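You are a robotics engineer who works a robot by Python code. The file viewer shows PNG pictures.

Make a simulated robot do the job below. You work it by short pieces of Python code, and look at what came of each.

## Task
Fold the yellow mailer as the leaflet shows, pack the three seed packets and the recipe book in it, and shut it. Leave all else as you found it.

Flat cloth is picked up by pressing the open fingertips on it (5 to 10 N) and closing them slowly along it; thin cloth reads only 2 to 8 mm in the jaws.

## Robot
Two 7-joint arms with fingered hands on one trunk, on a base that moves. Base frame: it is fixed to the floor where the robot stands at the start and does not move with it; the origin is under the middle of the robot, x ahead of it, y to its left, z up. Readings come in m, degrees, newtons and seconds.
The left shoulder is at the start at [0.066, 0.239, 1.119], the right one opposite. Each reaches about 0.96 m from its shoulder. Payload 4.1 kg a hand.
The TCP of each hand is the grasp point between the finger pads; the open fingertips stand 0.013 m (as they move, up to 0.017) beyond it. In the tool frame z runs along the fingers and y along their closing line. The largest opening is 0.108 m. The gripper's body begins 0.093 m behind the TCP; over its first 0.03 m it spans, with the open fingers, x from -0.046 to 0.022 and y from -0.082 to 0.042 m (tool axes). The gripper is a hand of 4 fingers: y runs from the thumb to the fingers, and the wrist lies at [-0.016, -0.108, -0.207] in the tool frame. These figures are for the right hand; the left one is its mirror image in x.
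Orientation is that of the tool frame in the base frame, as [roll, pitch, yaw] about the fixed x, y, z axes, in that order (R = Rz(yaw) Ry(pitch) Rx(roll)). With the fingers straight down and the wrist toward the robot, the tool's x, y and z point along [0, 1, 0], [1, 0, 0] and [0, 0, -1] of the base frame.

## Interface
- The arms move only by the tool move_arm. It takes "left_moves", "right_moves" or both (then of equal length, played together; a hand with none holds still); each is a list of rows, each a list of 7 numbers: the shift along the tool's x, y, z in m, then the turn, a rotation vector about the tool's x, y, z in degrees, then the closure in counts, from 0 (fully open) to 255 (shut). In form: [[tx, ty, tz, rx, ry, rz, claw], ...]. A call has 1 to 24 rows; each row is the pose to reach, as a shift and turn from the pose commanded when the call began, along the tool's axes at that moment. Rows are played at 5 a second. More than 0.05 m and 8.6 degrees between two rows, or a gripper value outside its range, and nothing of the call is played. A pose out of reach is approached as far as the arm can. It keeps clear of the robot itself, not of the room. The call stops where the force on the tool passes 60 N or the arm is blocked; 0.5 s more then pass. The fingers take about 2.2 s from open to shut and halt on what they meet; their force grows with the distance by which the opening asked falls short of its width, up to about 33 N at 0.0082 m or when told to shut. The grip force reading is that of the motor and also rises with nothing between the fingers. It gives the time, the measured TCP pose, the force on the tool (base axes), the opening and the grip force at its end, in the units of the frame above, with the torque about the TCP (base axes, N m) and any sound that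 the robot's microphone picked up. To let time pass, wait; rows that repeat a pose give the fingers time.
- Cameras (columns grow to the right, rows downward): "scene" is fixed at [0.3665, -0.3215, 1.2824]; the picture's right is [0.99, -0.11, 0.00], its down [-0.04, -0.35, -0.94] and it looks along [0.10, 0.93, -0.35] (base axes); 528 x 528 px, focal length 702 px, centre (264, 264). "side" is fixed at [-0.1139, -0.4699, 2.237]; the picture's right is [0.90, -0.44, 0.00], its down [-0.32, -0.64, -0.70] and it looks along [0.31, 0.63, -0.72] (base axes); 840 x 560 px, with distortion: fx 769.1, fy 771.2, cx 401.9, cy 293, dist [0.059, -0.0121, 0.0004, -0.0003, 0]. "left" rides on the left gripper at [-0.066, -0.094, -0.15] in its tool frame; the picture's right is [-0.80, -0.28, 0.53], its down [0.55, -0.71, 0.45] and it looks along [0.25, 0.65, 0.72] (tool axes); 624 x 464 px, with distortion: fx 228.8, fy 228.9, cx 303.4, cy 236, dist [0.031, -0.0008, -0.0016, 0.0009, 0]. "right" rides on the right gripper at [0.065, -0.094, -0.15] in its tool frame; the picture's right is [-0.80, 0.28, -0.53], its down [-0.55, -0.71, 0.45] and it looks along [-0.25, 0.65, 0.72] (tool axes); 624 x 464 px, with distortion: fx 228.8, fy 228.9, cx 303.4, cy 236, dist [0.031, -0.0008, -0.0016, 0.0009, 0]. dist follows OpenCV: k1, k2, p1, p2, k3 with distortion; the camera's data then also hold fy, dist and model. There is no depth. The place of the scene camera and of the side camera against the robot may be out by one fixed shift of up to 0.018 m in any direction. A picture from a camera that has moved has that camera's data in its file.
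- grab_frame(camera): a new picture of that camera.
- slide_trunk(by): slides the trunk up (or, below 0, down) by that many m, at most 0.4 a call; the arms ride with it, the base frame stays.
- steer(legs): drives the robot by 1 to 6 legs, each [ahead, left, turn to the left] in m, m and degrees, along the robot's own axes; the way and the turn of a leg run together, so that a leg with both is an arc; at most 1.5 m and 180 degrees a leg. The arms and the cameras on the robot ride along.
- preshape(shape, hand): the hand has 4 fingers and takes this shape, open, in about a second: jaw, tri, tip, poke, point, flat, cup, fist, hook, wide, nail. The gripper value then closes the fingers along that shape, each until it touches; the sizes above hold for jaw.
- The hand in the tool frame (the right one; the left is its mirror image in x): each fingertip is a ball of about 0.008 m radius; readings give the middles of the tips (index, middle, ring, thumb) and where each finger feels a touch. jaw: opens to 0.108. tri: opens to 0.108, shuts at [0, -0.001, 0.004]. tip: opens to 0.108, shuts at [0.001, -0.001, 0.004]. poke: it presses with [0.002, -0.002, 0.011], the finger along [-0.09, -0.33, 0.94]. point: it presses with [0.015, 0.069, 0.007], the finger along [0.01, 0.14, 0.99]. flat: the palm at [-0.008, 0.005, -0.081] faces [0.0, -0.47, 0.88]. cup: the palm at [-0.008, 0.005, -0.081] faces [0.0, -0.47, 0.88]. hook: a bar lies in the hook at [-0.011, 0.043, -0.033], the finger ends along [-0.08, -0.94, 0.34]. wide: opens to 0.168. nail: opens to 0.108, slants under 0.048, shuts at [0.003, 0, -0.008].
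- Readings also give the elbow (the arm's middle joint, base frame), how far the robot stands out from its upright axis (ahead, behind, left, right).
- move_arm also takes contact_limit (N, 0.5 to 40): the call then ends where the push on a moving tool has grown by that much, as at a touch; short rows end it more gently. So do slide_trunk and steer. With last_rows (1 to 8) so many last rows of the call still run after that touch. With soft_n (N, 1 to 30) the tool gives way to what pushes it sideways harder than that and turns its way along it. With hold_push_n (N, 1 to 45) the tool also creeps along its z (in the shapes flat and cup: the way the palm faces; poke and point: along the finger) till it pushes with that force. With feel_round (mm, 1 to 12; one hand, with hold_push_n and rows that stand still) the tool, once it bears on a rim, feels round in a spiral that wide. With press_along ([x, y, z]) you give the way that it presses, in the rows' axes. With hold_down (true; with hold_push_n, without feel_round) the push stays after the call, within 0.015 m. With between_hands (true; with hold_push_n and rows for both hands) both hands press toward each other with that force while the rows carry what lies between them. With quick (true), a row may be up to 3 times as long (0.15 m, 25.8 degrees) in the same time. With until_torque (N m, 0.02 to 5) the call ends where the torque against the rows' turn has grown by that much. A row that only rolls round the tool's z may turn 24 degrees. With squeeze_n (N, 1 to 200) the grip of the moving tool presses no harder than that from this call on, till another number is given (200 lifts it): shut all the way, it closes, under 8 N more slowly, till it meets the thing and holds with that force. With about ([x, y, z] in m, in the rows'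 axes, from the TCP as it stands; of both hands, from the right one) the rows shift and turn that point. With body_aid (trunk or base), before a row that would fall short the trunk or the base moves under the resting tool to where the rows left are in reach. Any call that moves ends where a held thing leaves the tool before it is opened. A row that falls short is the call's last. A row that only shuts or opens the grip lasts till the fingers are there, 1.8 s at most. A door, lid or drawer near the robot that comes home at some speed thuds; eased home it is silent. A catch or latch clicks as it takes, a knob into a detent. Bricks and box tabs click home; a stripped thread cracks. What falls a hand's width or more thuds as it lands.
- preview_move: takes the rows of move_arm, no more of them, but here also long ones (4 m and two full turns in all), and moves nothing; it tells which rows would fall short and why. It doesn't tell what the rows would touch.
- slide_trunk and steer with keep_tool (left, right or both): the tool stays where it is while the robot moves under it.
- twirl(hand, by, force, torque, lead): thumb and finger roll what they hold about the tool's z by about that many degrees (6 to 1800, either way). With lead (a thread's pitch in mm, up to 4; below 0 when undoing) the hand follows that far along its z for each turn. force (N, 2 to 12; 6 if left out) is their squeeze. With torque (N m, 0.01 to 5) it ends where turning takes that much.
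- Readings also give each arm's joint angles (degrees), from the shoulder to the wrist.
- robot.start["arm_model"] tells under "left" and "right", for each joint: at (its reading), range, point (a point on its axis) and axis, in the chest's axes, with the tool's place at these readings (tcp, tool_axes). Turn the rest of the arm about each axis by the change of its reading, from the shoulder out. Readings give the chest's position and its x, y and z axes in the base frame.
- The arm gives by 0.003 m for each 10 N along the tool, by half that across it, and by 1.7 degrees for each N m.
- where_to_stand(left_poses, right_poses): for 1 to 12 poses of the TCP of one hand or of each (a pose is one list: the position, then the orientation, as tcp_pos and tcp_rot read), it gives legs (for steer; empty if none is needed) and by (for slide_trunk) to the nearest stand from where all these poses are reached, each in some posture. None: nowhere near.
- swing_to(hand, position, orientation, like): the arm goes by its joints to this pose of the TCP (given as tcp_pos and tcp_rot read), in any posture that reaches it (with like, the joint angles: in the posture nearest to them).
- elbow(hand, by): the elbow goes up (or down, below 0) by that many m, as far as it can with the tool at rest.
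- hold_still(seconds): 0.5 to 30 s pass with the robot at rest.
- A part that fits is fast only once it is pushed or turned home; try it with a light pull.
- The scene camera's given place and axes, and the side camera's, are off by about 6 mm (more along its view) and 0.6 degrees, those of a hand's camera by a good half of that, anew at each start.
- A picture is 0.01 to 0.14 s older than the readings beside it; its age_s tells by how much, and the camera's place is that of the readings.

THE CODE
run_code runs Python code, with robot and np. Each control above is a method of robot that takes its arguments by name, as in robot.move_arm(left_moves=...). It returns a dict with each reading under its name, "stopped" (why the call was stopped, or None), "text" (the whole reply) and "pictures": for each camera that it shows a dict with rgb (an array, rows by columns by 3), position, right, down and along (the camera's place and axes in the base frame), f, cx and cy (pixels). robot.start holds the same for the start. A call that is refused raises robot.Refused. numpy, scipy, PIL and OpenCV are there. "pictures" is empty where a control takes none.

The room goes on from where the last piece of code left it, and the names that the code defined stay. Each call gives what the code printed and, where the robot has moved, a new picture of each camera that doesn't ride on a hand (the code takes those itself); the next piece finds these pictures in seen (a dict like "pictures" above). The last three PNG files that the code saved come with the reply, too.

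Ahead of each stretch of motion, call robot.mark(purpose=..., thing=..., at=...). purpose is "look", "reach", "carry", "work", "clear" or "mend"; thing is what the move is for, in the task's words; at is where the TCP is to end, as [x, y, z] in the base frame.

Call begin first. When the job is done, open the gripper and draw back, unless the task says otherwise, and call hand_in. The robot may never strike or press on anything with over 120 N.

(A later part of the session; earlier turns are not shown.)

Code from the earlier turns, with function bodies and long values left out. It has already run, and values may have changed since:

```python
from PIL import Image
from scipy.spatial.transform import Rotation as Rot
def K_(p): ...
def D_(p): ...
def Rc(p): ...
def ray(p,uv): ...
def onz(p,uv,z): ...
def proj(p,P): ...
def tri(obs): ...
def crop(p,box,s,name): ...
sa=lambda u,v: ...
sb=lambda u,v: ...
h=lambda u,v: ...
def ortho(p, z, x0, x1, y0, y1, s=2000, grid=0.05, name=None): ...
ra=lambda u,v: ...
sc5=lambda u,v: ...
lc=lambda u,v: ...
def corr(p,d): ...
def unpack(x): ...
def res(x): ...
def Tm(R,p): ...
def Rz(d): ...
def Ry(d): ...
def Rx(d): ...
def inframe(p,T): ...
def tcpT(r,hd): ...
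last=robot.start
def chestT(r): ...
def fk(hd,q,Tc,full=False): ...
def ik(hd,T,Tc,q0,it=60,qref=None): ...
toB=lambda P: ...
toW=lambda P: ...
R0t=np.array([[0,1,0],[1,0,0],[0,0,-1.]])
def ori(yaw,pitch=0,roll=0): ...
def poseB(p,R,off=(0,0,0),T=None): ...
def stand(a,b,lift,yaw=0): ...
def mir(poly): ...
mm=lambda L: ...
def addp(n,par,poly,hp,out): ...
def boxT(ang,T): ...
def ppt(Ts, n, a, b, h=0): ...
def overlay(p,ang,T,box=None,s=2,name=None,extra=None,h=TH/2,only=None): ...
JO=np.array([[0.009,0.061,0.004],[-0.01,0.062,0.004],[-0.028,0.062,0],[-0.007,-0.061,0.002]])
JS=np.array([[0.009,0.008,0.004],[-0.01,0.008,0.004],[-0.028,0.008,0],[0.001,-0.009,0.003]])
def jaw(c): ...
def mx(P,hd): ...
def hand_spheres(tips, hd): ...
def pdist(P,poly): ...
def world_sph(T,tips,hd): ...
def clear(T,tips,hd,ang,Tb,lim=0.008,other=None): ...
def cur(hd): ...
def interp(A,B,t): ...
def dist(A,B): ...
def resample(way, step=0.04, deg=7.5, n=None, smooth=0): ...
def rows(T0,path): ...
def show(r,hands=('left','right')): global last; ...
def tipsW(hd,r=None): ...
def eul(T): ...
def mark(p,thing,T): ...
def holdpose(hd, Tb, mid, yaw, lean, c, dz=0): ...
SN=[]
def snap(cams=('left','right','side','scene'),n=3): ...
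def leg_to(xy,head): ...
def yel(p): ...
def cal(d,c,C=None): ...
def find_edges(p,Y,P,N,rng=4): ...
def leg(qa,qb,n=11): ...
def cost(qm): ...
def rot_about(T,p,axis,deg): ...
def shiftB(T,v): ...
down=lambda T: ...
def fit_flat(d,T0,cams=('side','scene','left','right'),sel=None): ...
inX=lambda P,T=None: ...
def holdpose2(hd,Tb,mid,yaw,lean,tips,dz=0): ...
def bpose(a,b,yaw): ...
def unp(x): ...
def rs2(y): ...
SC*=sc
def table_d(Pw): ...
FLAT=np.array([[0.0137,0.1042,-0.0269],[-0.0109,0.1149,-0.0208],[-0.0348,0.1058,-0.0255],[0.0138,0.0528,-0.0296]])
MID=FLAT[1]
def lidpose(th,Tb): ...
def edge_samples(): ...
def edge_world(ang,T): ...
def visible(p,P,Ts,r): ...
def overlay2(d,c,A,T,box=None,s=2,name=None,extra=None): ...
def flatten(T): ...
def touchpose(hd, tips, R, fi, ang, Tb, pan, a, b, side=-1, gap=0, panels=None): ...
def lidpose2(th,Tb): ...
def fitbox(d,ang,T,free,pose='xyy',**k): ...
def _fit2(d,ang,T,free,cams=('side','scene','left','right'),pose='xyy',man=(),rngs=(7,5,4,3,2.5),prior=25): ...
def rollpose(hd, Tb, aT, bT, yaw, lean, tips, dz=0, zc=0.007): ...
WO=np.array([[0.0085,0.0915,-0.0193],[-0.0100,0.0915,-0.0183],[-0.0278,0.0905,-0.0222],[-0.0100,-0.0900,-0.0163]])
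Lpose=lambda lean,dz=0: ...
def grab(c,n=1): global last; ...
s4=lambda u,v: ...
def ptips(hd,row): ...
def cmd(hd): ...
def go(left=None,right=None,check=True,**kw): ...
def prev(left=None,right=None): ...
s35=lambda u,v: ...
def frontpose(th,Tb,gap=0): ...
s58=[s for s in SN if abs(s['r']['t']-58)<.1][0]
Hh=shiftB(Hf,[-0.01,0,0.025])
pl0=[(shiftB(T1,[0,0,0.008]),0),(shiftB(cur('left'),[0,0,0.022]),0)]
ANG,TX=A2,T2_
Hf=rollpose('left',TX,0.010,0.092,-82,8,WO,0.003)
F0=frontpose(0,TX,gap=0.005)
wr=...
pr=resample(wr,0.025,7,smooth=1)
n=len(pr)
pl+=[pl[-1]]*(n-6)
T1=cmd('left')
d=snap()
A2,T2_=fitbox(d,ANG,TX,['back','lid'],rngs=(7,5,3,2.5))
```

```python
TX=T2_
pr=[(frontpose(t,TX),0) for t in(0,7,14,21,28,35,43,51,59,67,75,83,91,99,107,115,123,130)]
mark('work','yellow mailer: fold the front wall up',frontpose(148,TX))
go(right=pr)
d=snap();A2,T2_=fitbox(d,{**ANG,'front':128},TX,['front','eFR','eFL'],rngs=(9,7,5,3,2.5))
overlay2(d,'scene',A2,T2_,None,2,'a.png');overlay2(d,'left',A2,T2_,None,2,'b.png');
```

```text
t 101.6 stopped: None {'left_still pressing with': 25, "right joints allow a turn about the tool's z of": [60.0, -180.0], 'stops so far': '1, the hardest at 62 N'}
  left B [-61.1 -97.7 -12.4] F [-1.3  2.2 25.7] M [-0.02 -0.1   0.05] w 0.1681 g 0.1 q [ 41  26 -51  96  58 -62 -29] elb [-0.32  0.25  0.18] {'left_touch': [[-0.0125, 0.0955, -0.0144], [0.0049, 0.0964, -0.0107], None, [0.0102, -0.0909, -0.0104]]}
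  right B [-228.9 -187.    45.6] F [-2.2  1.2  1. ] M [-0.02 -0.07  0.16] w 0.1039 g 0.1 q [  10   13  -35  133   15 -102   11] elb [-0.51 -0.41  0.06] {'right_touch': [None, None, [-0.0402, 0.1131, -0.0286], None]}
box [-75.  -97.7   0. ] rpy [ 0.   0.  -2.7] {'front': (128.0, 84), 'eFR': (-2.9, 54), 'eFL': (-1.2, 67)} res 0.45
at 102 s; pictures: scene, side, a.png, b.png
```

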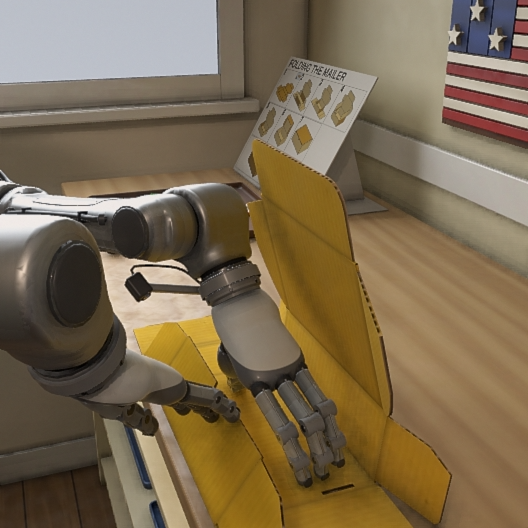

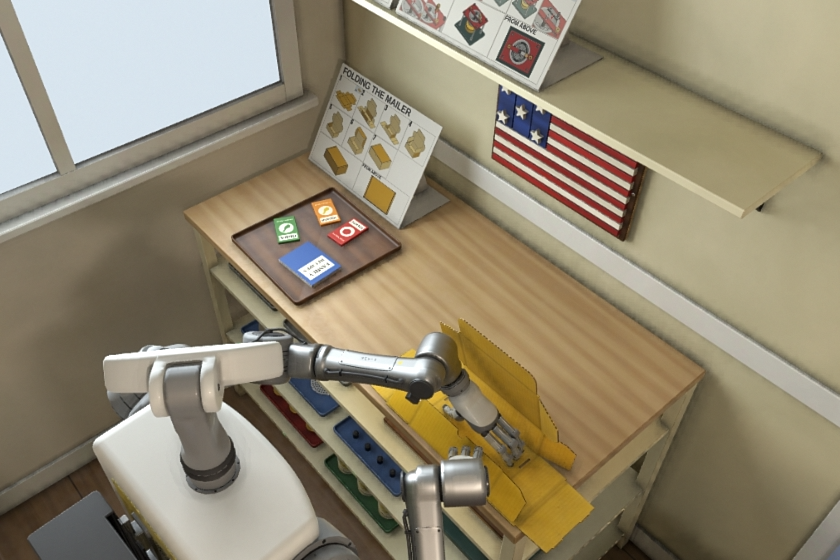

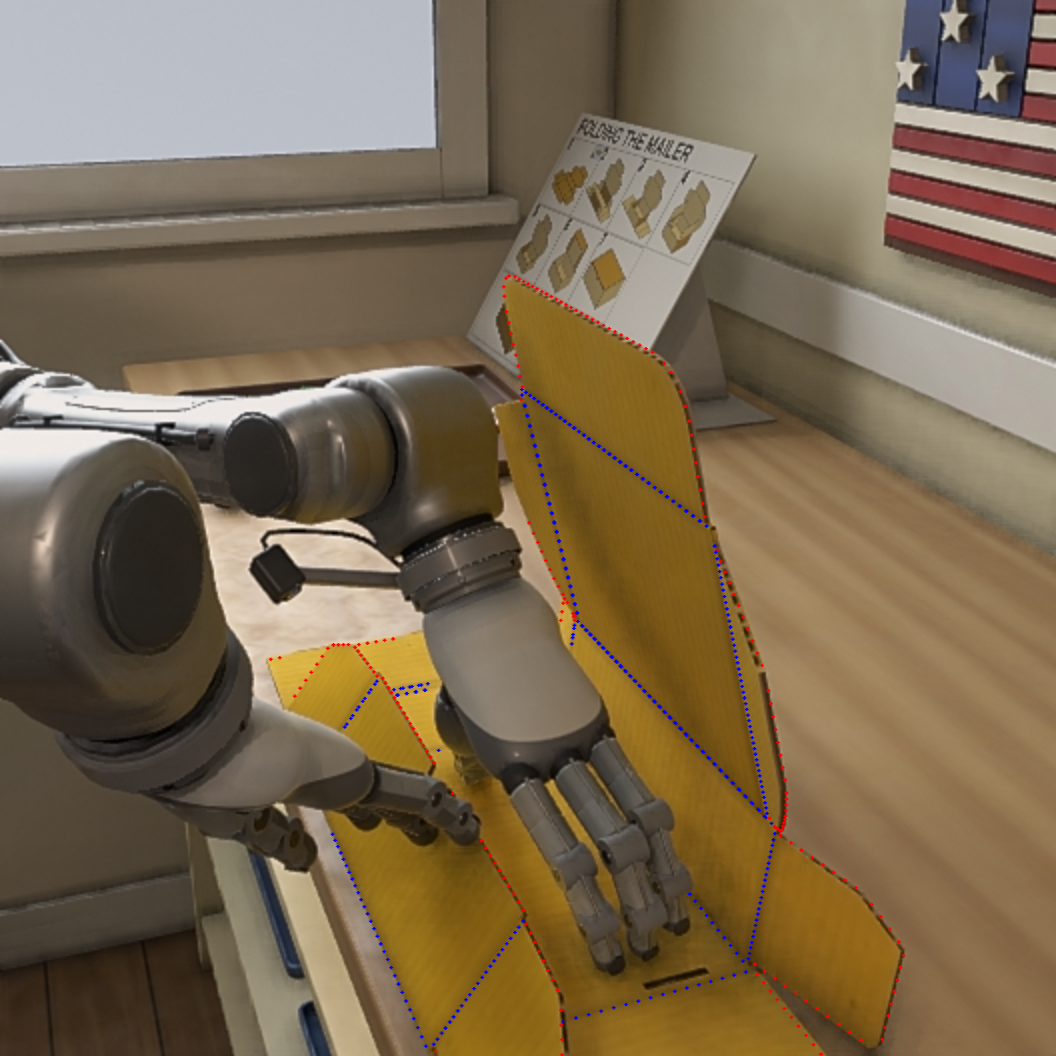

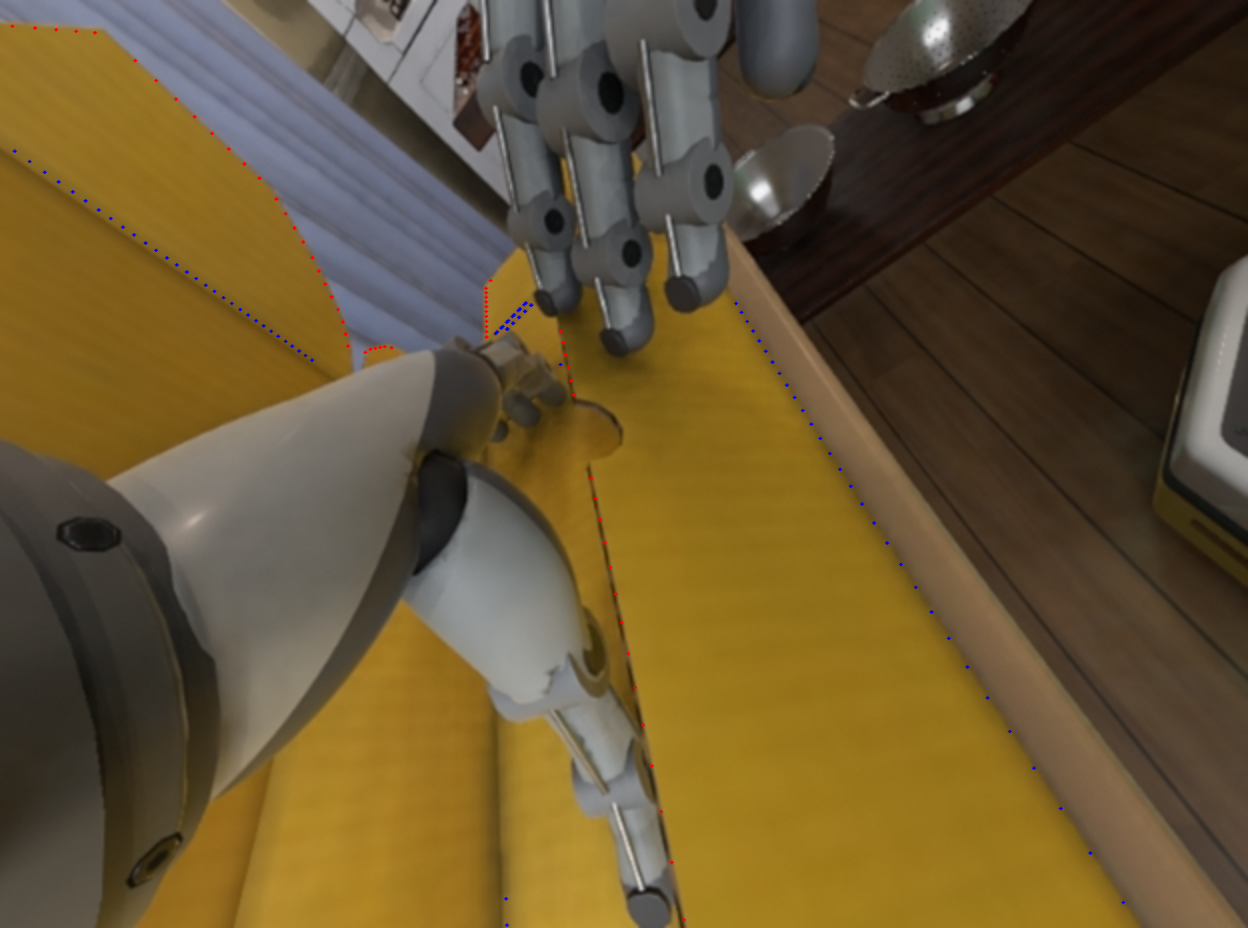

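```python
pr=[(frontpose(t,TX),0) for t in(135,140,144,147,150,153)]
go(right=pr,contact_limit=7)
d=snap();A2,T2_=fitbox(d,{**ANG,'front':147,'eFR':-20,'eFL':-20},TX,['front','eFR','eFL'],rngs=(14,9,7,5,3,2.5))
overlay2(d,'scene',A2,T2_,None,2,'a.png');
```

```text
t 103.0 stopped: stopped in row 5 (right hand): the force on the tool changed by as much as was asked; the commanded pose now lies on the row's line, as far along as the tool got {'left_still pressing with': 25, "right joints allow a turn about the tool's z of": [60.0, -180.0], 'stops so far': '1, the hardest at 62 N', 'stopped in row 5 (right hand)': "the force on the tool changed by as much as was asked; the commanded pose now lies on the row's line, as far along as the tool got"}
  left B [-61.2 -97.7 -12.6] F [-1.6  2.3 24.4] M [ 0.05 -0.03  0.02] w 0.1682 g 0.1 q [ 41  26 -51  96  58 -62 -29] elb [-0.33  0.25  0.18] {'left_touch': [[-0.0116, 0.0963, -0.0142], [0.0054, 0.0958, -0.0116], None, [0.0099, -0.0916, -0.0116]]}
  right B [-214.6 -186.7   44.3] F [-3.4  0.4  2.8] M [ 0.17 -0.27  0.15] w 0.1039 g 0.1 q [  13   13  -34  130   17 -104   11] elb [-0.48 -0.41  0.06] {'right_touch': [None, [-0.0151, 0.1227, -0.0187], [-0.0379, 0.1094, -0.0218], None]}
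box [-74.3 -97.6   0. ] rpy [ 0.   0.  -2.8] {'front': (137.6, 76), 'eFR': (-5.2, 52), 'eFL': (-2.6, 62)} res 0.48
at 103 s; pictures: scene, side, a.png
```

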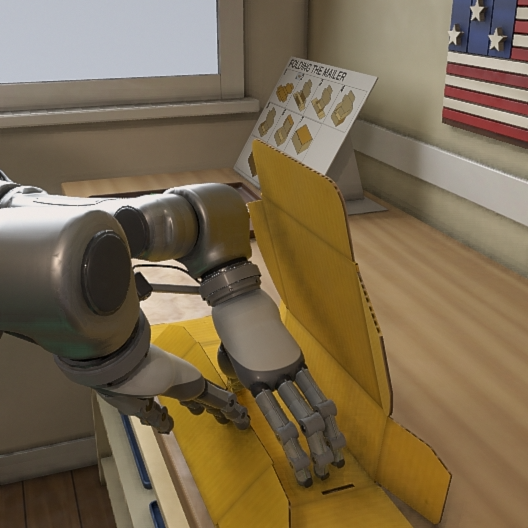

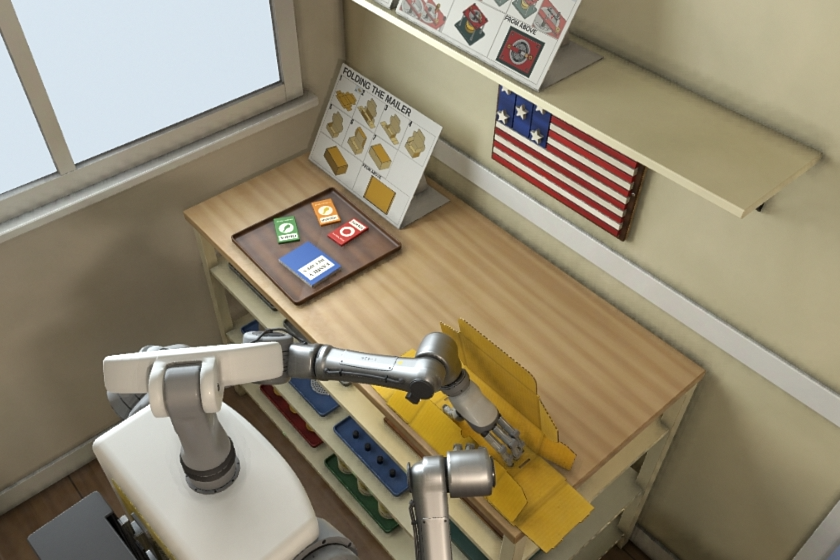

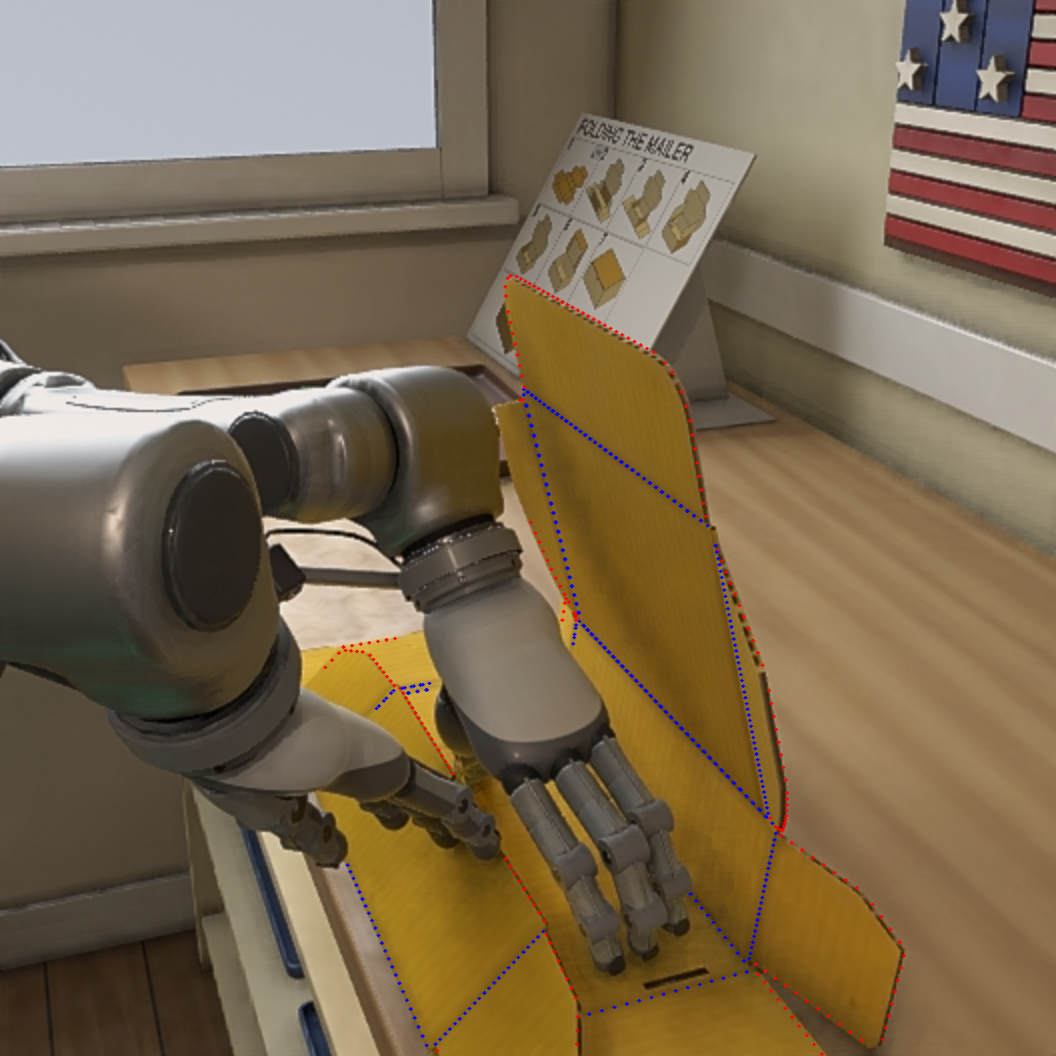

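```python
ANG,TX=A2,T2_;ANG.update(front=74,eFR=-2,eFL=-1)
BS=lambda v:v*SC/1000
def innerpose(psi,Tb,gap=0):
    f=lambda v:np.interp(psi,[0,20,45,90,130,178],v)
    R=ori(f([72,72,74,78,80,80]),f([16,16,14,5,-5,-15]),0);c1=min(psi,100)*0.9 if psi<100 else 90;A={'spR':c1,'inR':psi-c1}
    return touchpose('right',FLAT,R,1,A,Tb,'inR',0.0,-BS(197)-0.048,gap=gap),A
Hp=rollpose('left',TX,-0.005,0.016,-88,3,WO);Lh=(Hp,WO,'left');print((inX(mx(WO,'left')@Hp[:3,:3].T+Hp[:3,3])*1000).round().tolist(),clear(*Lh,ANG,TX,0.02))
Tc=chestT(last);q=np.array([10,40,-20,100,70,-60,-40.])
for ps in(0,20,45,70,90,110,120,130,150,175):
    T,A=innerpose(ps,TX);q,e=ik('right',T,Tc,q);_,P,_=fk('right',q,Tc,True)
    print(ps,q.round(),round(e,3),toB(P[5]).round(2),clear(T,FLAT,'right',{**ANG,**A},TX,0.012,Lh),clear(*Lh,{**ANG,**A},TX,0.01).get('inR'))
print(ik('left',Hp,Tc,last['left_joint angles']))
```

```text
[[-17.0, -166.0, 7.0], [1.0, -165.0, 7.0], [19.0, -164.0, 12.0], [-5.0, 16.0, 7.0]] {'base': 'th2:-1', 'lid': 'wrist:6', 'tuck': 'wrist:6', 'outR': 'midT:-1', 'spR': 'idx2:18', 'table': 'th2:1'}
0 [ 10.  46. -13.  92.  94. -64. -67.] 0.0 [[-0.18 -0.59  0.1 ]] {'inR': 'idx2:-0'} None
20 [  9.  48. -12.  96.  94. -64. -63.] 0.0 [[-0.18 -0.6   0.13]] {'inR': 'idx2:-0'} None
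45 [ 11.  50. -13.  99.  93. -66. -59.] 0.0 [[-0.17 -0.58  0.16]] {'inR': 'mid2:-0'} None
70 [ 15.  52. -16. 104.  89. -69. -52.] 0.0 [[-0.15 -0.56  0.2 ]] {'inR': 'mid2:-0'} None
90 [ 18.  52. -19. 106.  86. -71. -47.] 0.0 [[-0.14 -0.53  0.22]] {'inR': 'mid2:-0'} None
110 [ 22.  52. -23. 109.  82. -74. -41.] 0.0 [[-0.13 -0.5   0.24]] {'inR': 'mid2:-0', 'other': 'mid2-mid2:17'} None
120 [ 24.  52. -25. 109.  80. -75. -38.] 0.0 [[-0.13 -0.48  0.25]] {'inR': 'mid2:-0', 'other': 'mid2-mid2:8'} mid1:5
130 [ 26.  51. -27. 110.  77. -77. -36.] 0.0 [[-0.12 -0.47  0.25]] {'inR': 'mid2:-0', 'other': 'mid2-mid2:-0'} mid1:-5
150 [ 28.  50. -31. 111.  73. -79. -32.] 0.0 [[-0.12 -0.44  0.26]] {'inR': 'mid2:-0', 'other': 'mid2-mid2:-16'} idx2:-9
175 [ 31.  48. -35. 110.  69. -82. -28.] 0.0 [[-0.11 -0.41  0.26]] {'outR': 'mid2:11', 'inR': 'mid2:-0', 'other': 'mid2-mid2:-15'} idx2:-7
(array([ 45.49708624,  18.86331245, -53.74959191,  90.41128994,  62.77391262, -65.12445134, -29.50130708]), np.float64(8.081945717720848e-05))
at 103 s; pictures: none, as the robot has not moved
```

```python
T1=cmd('right');I0,_=innerpose(0,TX,gap=0.006)
p1=[(T1,0)]*8+[(frontpose(t,TX),0) for t in(128,114,100,86,72)]
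go(right=p1+[(frontpose(60,TX),0)])
wr=[(frontpose(60,TX),0),(poseB((-0.155,-0.15,0.04),ori(52,14),MID,TX),0),(poseB((-0.11,-0.285,0.02),ori(62,14),MID,TX),0),(shiftB(I0,[-0.012,-0.05,-0.003]),0)]
pr=resample(wr,0.035,7,smooth=2);print([clear(T2,FLAT,'right',ANG,TX,0.01) for T2,c in pr])
mark('reach','yellow mailer: under the right inner wall',I0)
d=snap();A2,T2_=fitbox(d,ANG,TX,['front','eFR','eFL','back','lid'],rngs=(14,9,7,5,3,2.5))
overlay2(d,'scene',A2,T2_,None,2,'a.png');
```

```text
t 106.4 stopped: None {'left_still pressing with': 25, "right joints allow a turn about the tool's z of": [30.0, -300.0], 'stops so far': '1, the hardest at 62 N'}
  left B [-61.2 -97.8 -12.6] F [-0.6  2.3 25. ] M [ 0.16 -0.01  0.09] w 0.1682 g 0.0 q [ 41  26 -51  96  58 -62 -30] elb [-0.32  0.26  0.18] {'left_touch': [[-0.0117, 0.0957, -0.0142], [0.005, 0.0957, -0.0122], None, [0.0103, -0.0911, -0.0109]]}
  right B [-283.7 -185.2    0.8] F [-3.5 -3.1 11.9] M [ 0.71 -1.47 -0.16] w 0.1039 g 0.1 q [-13  20 -38 138   9 -64   0] elb [-0.67 -0.46  0.06] {'right_touch': [None, None, [-0.0406, 0.1213, -0.0379], None]}
[{}, {}, {}, {}, {}, {}, {}, {}, {}, {}, {}, {}]
box [-74.7 -98.    0. ] rpy [ 0.   0.  -2.6] {'front': (71.3, 59), 'eFR': (0.5, 62), 'eFL': (-1.6, 73), 'back': (82.6, 0), 'lid': (21.4, 0)} res 0.41
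at 106 s; pictures: scene, side, a.png
```

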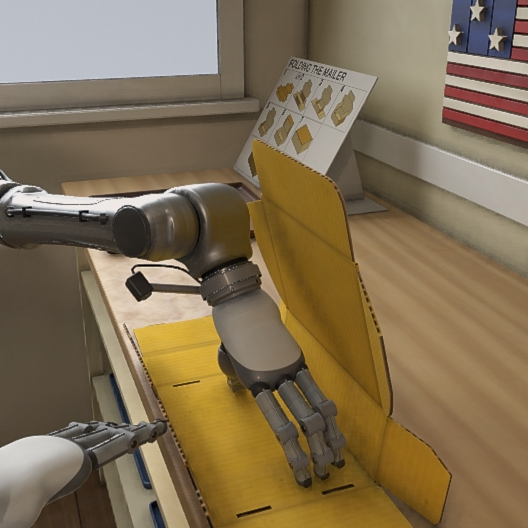

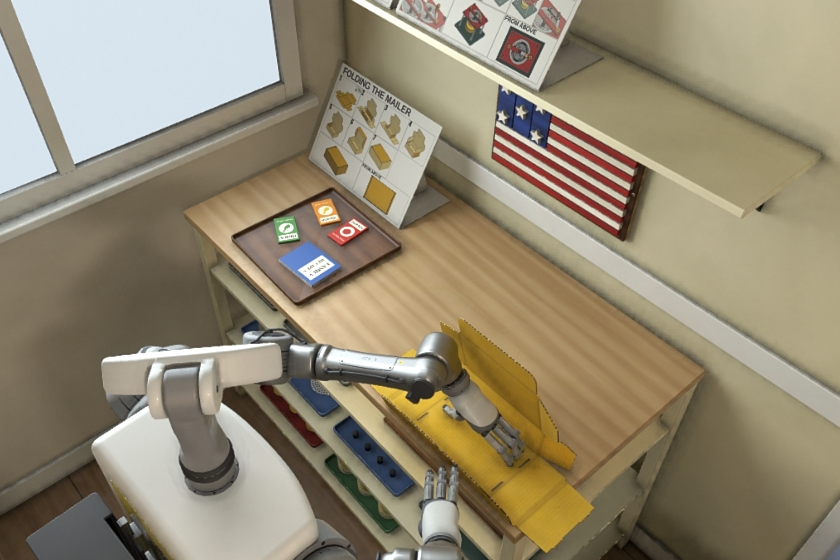

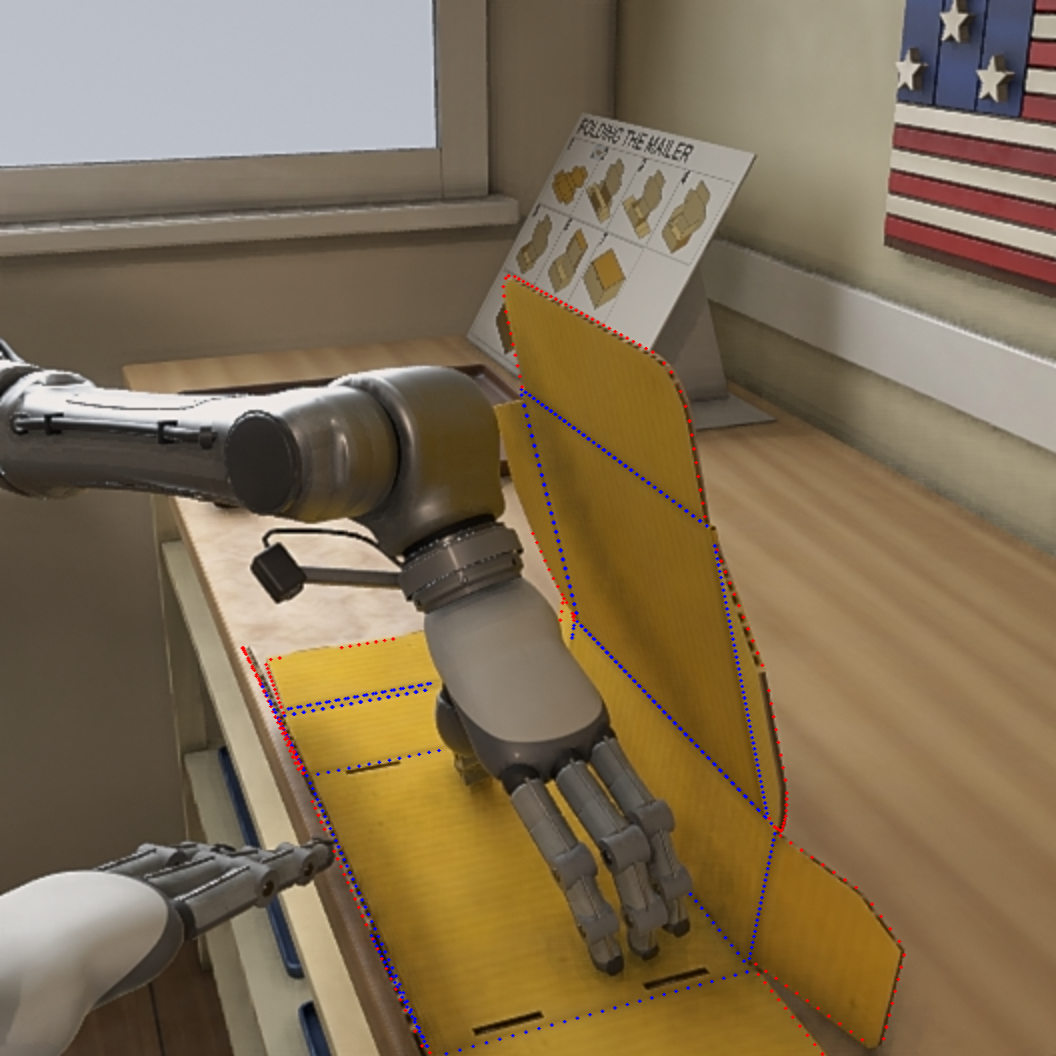

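```python
ANG,TX=A2,T2_
names=['go','cmd','cur','resample','interp','shiftB','rollpose','innerpose','frontpose','touchpose','clear','boxT','ppt','fitbox','overlay2','snap','cal','ori','poseB','mx','jaw','world_sph','table_d','mark','down','inX','bpose','prev','show','rot_about','tipsW','holdpose2']
print(ANG)
d=snap()
overlay2(d,'right',ANG,TX,None,2,'a.png')
overlay2(d,'left',ANG,TX,None,2,'b.png')
Image.fromarray(d['side']['rgb']).resize((1680,1120),Image.LANCZOS).save('c.png')
show(last)
print(JO,JS,FLAT,WO)
```

```text
{'back': np.float64(82.5971764374461), 'lid': np.float64(21.4153605179544), 'wR': np.float64(14.791599212779788), 'eBL': -19, 'eBR': np.float64(-19.314523940382625), 'tuck': np.float64(-1.983524833703806), 'front': np.float64(71.2870199965964), 'eFR': np.float64(0.4611825332558652), 'eFL': np.float64(-1.6399135670162301)}
t 106.4 stopped: None {'left_still pressing with': 25, "right joints allow a turn about the tool's z of": [30.0, -300.0], 'stops so far': '1, the hardest at 62 N'}
  left B [-61.2 -97.8 -12.6] F [-0.6  2.3 25. ] M [ 0.16 -0.01  0.09] w 0.1682 g 0.0 q [ 41  26 -51  96  58 -62 -30] elb [-0.32  0.26  0.18] {'left_touch': [[-0.0117, 0.0957, -0.0142], [0.005, 0.0957, -0.0122], None, [0.0103, -0.0911, -0.0109]]}
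  right B [-283.7 -185.2    0.8] F [-3.5 -3.1 11.9] M [ 0.71 -1.47 -0.16] w 0.1039 g 0.1 q [-13  20 -38 138   9 -64   0] elb [-0.67 -0.46  0.06] {'right_touch': [None, None, [-0.0406, 0.1213, -0.0379], None]}
[[ 0.009  0.061  0.004]
 [-0.01   0.062  0.004]
 [-0.028  0.062  0.   ]
 [-0.007 -0.061  0.002]] [[ 0.009  0.008  0.004]
 [-0.01   0.008  0.004]
 [-0.028  0.008  0.   ]
 [ 0.001 -0.009  0.003]] [[ 0.0137  0.1042 -0.0269]
 [-0.0109  0.1149 -0.0208]
 [-0.0348  0.1058 -0.0255]
 [ 0.0138  0.0528 -0.0296]] [[ 0.0085  0.0915 -0.0193]
 [-0.01    0.0915 -0.0183]
 [-0.0278  0.0905 -0.0222]
 [-0.01   -0.09   -0.0163]]
at 106 s; pictures: a.png, b.png, c.png
```

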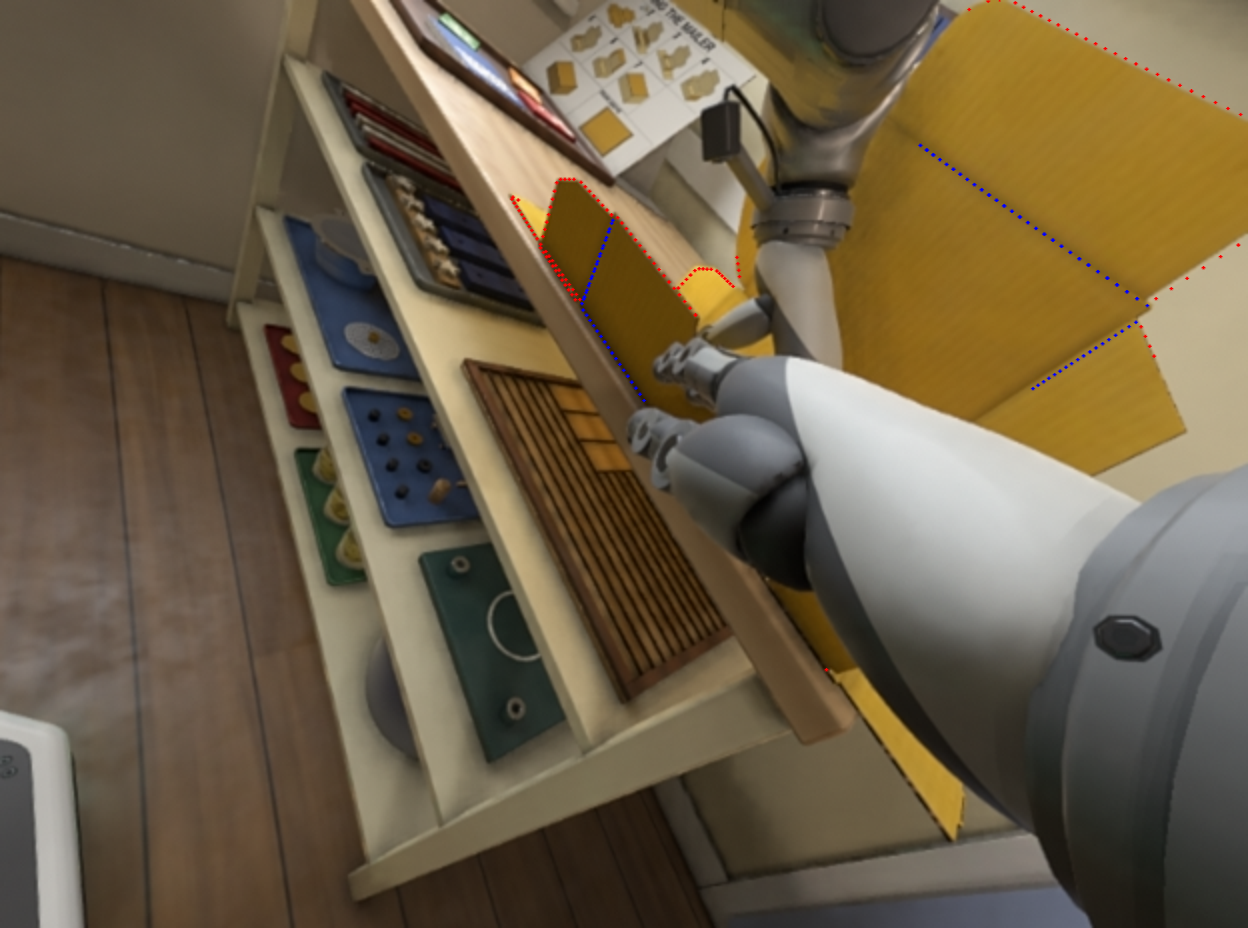

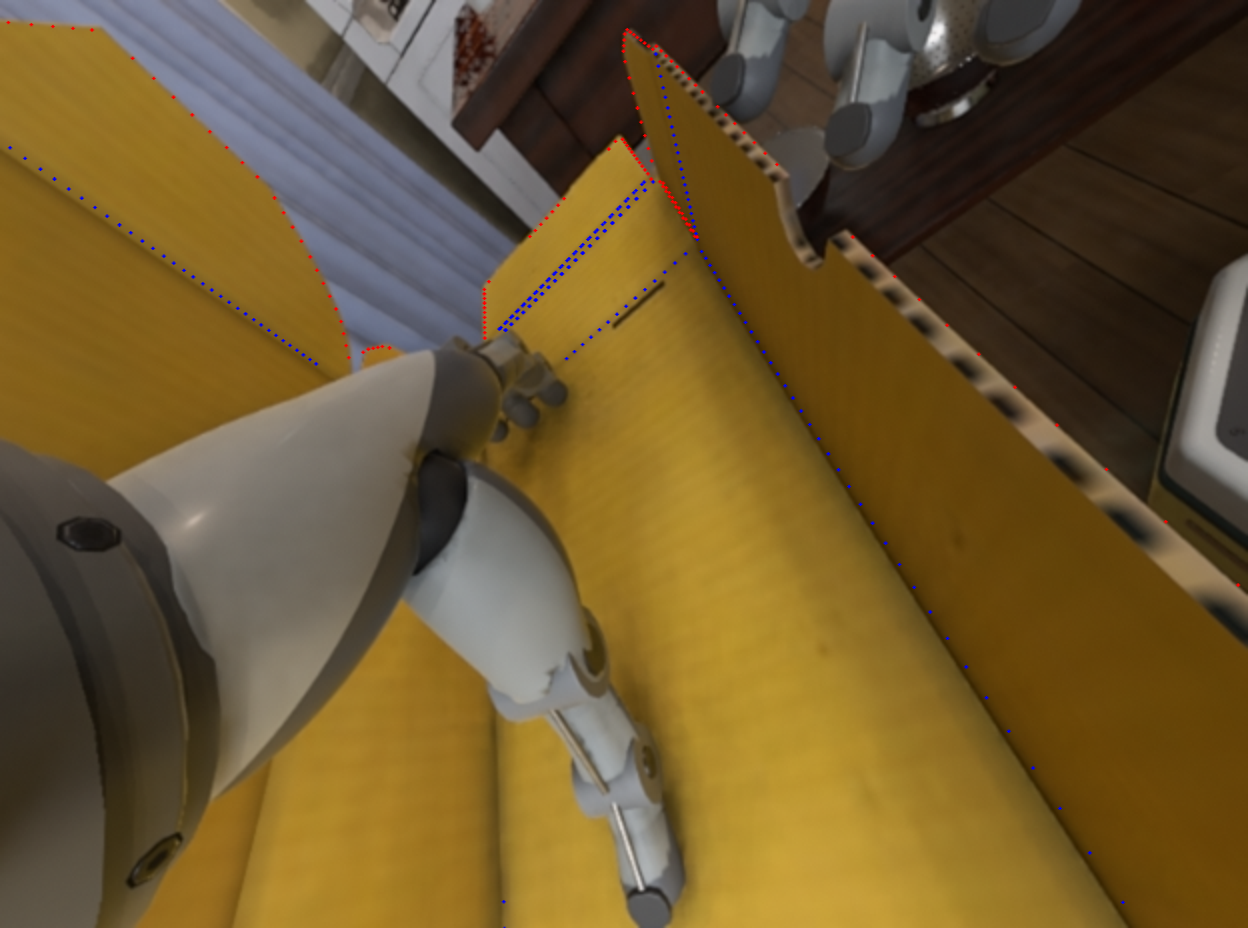

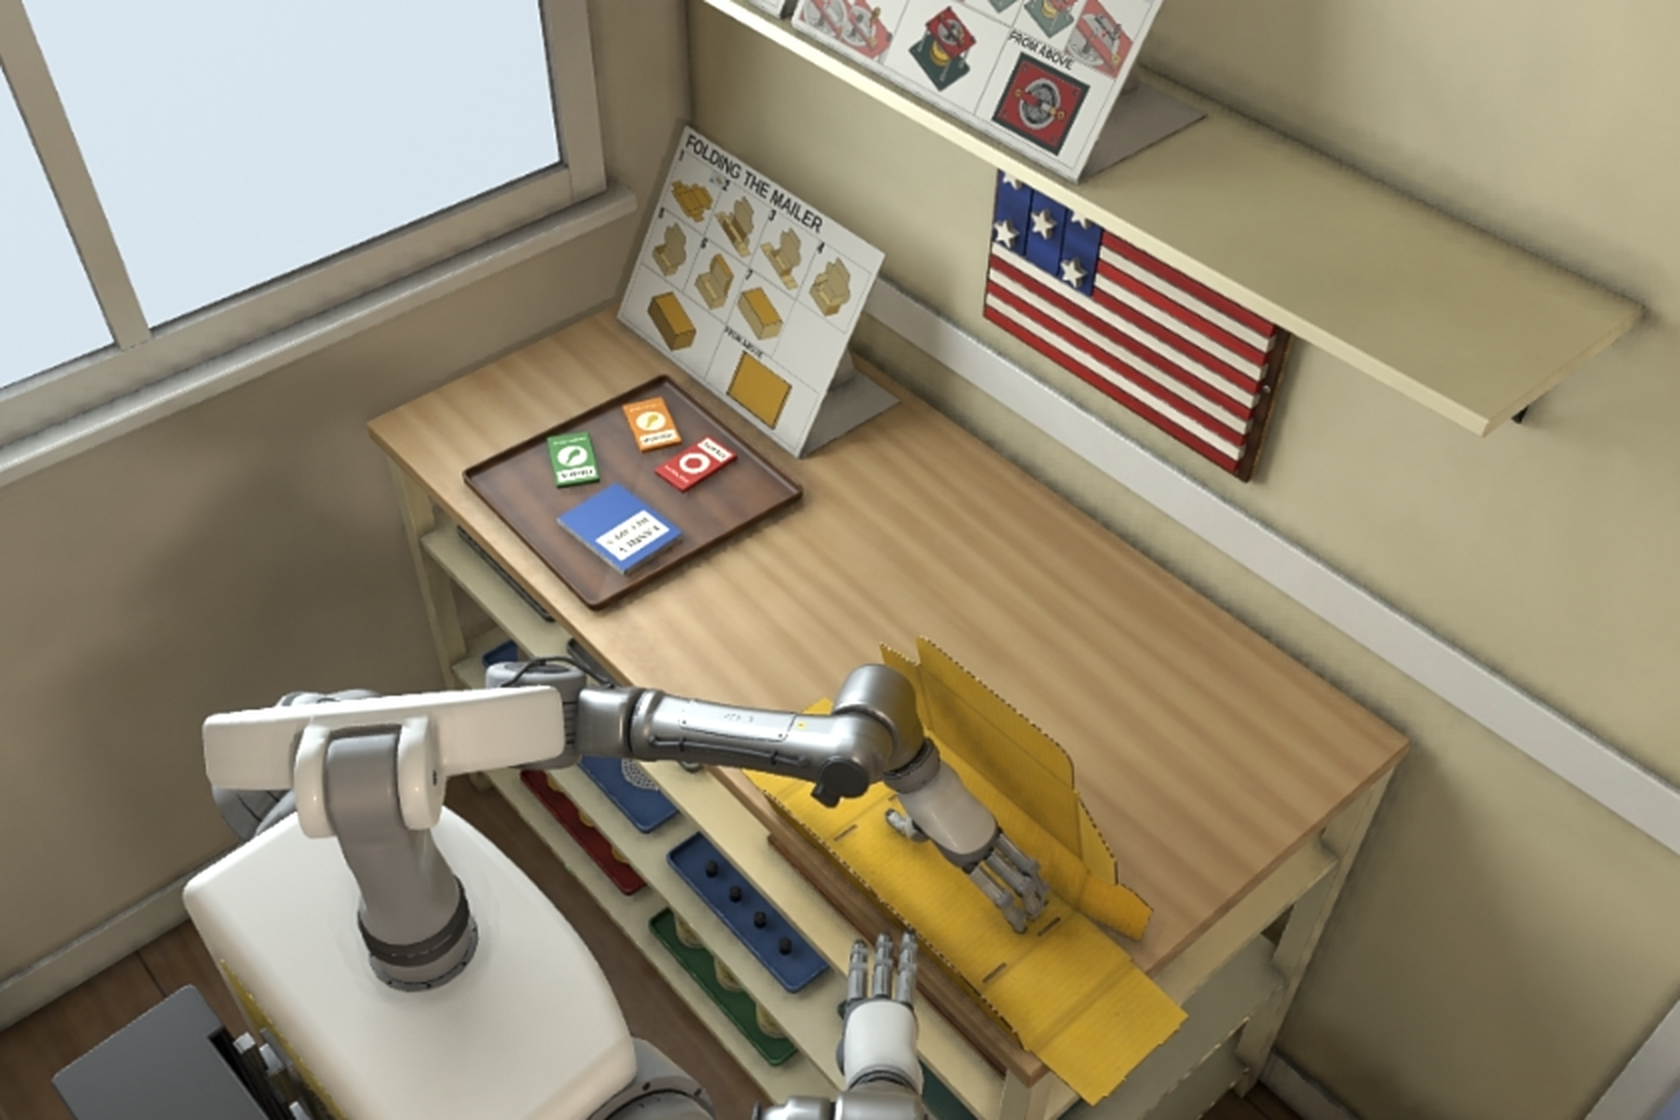

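```python
print(np.array(last['right_fingertips']))
T=cur('right');tp=T[:3,:3]@np.array(last['right_touch'][2])+T[:3,3]
print('touch',inX(tp)*1000); print('tips',inX(tipsW('right'))*1000)
Ts=boxT(ANG,np.eye(4));print('top edge',ppt(Ts,'front',-0.149,-0.06)*1000)
Tc=cmd('right');print(toB(Tc[:3,3])*1000, dist(T,Tc), eul(Tc) if 'eul' in globals() else '')
print(clear(Tc,FLAT,'right',ANG,TX,0.02))
print(last['text'])
im=overlay2(d,'left',ANG,TX,(280,0,560,200),5,'a.png')
```

```text
[[ 0.013   0.1041 -0.0257]
 [-0.0109  0.1154 -0.0214]
 [-0.0356  0.1139 -0.037 ]
 [ 0.0136  0.0538 -0.0286]]
touch [[-99.86261676 -49.53773265  68.27491442]]
tips [[-146.86332489  -20.81570852   51.43392973]
 [-121.56879583  -29.56411386   50.41304602]
 [-108.29860944  -50.82880175   65.49333787]
 [-182.60264592  -54.9818119    41.7262878 ]]
top edge [-99.65692109 -60.          67.81122389]
[[-283.03660216 -185.86129887   -7.03581648]] (np.float64(0.007932134012988002), np.float64(2.8675133282562393)) [168.3493549062084, 0.004545372576734502, 149.19660035292833]
{'front': 'rng2:10'}
t: 106.4
left_tcp_pos: [0.4388, 0.2745, 0.8301]
left_tcp_rot: [179.9, -8.5, 22.3]
left_wrist_force: [-1.3, 2.0, 25.0]
left_still pressing with: 25
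left_torque: [0.16, 0.04, 0.09]
left_width: 0.1682
left_grasp_force: 0.0
left_shape: wide
left_fingertips: [[-0.009, 0.0912, -0.0199], [0.0098, 0.0921, -0.0196], [0.0274, 0.0925, -0.0227], [0.0117, -0.0911, -0.0164]]
left_touch: [[-0.0117, 0.0957, -0.0142], [0.005, 0.0957, -0.0122], -, [0.0103, -0.0911, -0.0109]]
left_joint angles: [40.9, 26.3, -50.8, 95.6, 58.2, -61.6, -29.5]
left_elbow: [0.0845, 0.5338, 1.0189]
right_tcp_pos: [0.2524, 0.1248, 0.8435]
right_tcp_rot: [165.6, 0.8, 149.0]
right_wrist_force: [-2.4, -4.0, 11.9]
right_torque: [1.11, -1.19, -0.16]
right_width: 0.1039
right_grasp_force: 0.1
right_shape: flat
right_fingertips: [[0.013, 0.1041, -0.0257], [-0.0109, 0.1154, -0.0214], [-0.0356, 0.1139, -0.037], [0.0136, 0.0538, -0.0286]]
right_touch: [-, -, [-0.0406, 0.1213, -0.0379], -]
right_joint angles: [-12.8, 20.5, -37.7, 137.8, 8.7, -63.6, -0.2]
right_elbow: [-0.0339, -0.2496, 0.9074]
right joints allow a turn about the tool's z of: [30.0, -300.0]
trunk travel left (down, up): [-0.775, 0.165]
robot x, y, heading: [-0.1423, 0.0891, 17.6]
stands out: [0.653, 0.289, 0.432, 0.431]
chest position: [-0.146, 0.0868, 1.2674]
chest axes: [[0.9544, 0.2986, 0.0014], [-0.2986, 0.9544, 0.0002], [-0.0013, -0.0006, 1.0]]
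stops so far: 1, the hardest at 62 N
at 106 s; pictures: scene, side, a.png
```

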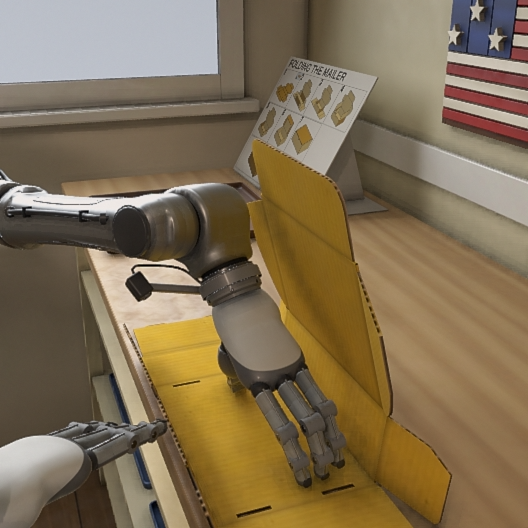

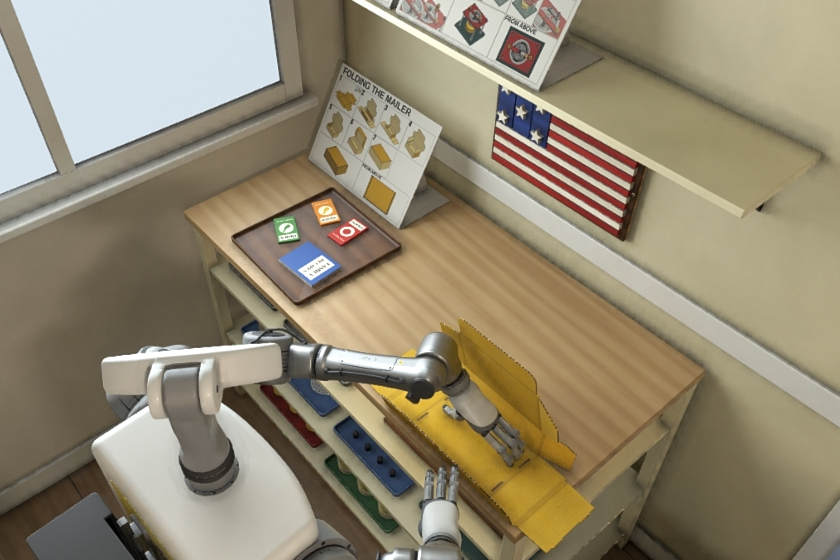

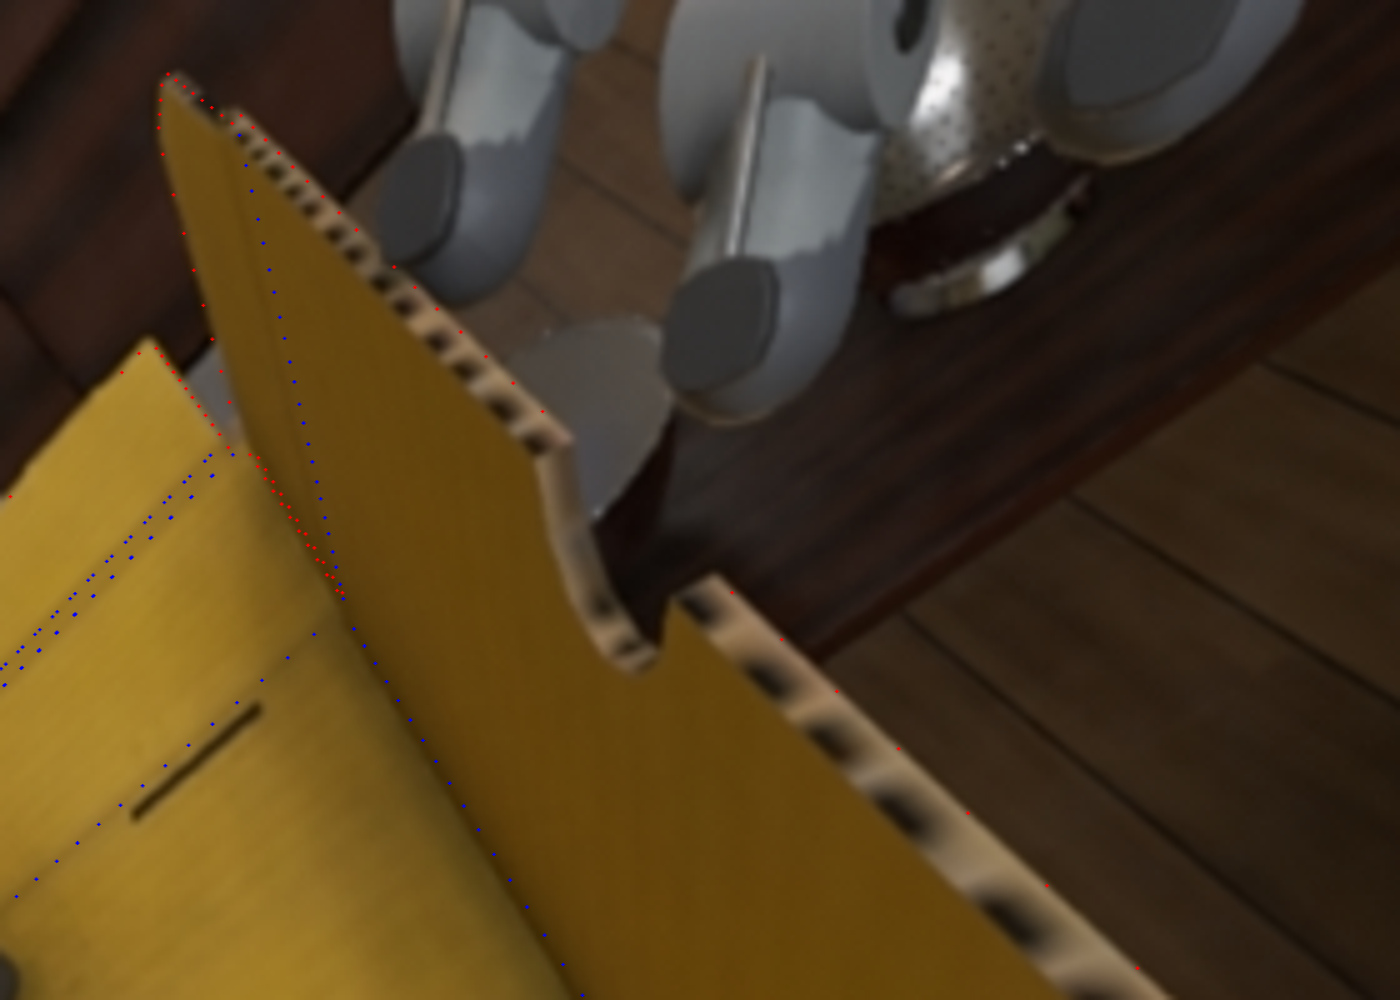

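```python
def bp(T,Tb=None):
    Tb=TX if Tb is None else Tb
    D=np.linalg.inv(Tb)@T;M=D[:3,:3]@R0t.T;e=Rot.from_matrix(M).as_euler('xyz',degrees=True)
    return (D[:3,3]*1000).round(0).tolist(),'yaw/pitch/roll',np.round([e[2],-e[1],e[0]],0).tolist()
for T,c in pr: print(bp(T),clear(T,FLAT,'right',ANG,TX,0.02))
print('I0',bp(I0 if np.shape(I0)==(4,4) else I0[0]));print('Hp',bp(Hp))
print('cmd',bp(Tc))
```

```text
([-211.0, -130.0, -7.0], 'yaw/pitch/roll', [46.0, 12.0, 0.0]) {'front': 'rng2:17'}
([-217.0, -164.0, -7.0], 'yaw/pitch/roll', [48.0, 13.0, 0.0]) {}
([-220.0, -197.0, -9.0], 'yaw/pitch/roll', [50.0, 13.0, 0.0]) {}
([-219.0, -231.0, -11.0], 'yaw/pitch/roll', [52.0, 14.0, 0.0]) {}
([-212.0, -264.0, -14.0], 'yaw/pitch/roll', [54.0, 14.0, 0.0]) {}
([-202.0, -296.0, -17.0], 'yaw/pitch/roll', [57.0, 14.0, 0.0]) {}
([-188.0, -326.0, -22.0], 'yaw/pitch/roll', [59.0, 14.0, 0.0]) {}
([-168.0, -352.0, -30.0], 'yaw/pitch/roll', [61.0, 14.0, 0.0]) {}
([-143.0, -372.0, -41.0], 'yaw/pitch/roll', [64.0, 15.0, 0.0]) {'inR': 'mid2:13'}
([-114.0, -383.0, -54.0], 'yaw/pitch/roll', [67.0, 15.0, 0.0]) {'inR': 'mid2:12'}
([-84.0, -388.0, -68.0], 'yaw/pitch/roll', [69.0, 15.0, 0.0]) {}
([-53.0, -393.0, -82.0], 'yaw/pitch/roll', [72.0, 16.0, 0.0]) {}
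I0 ([-44.0, -343.0, -79.0], 'yaw/pitch/roll', [72.0, 16.0, 0.0])
Hp ([-11.0, -74.0, -11.0], 'yaw/pitch/roll', [-88.0, -1.0, 3.0])
cmd ([-204.0, -97.0, -7.0], 'yaw/pitch/roll', [44.0, 12.0, -0.0])
at 106 s; pictures: none, as the robot has not moved
```

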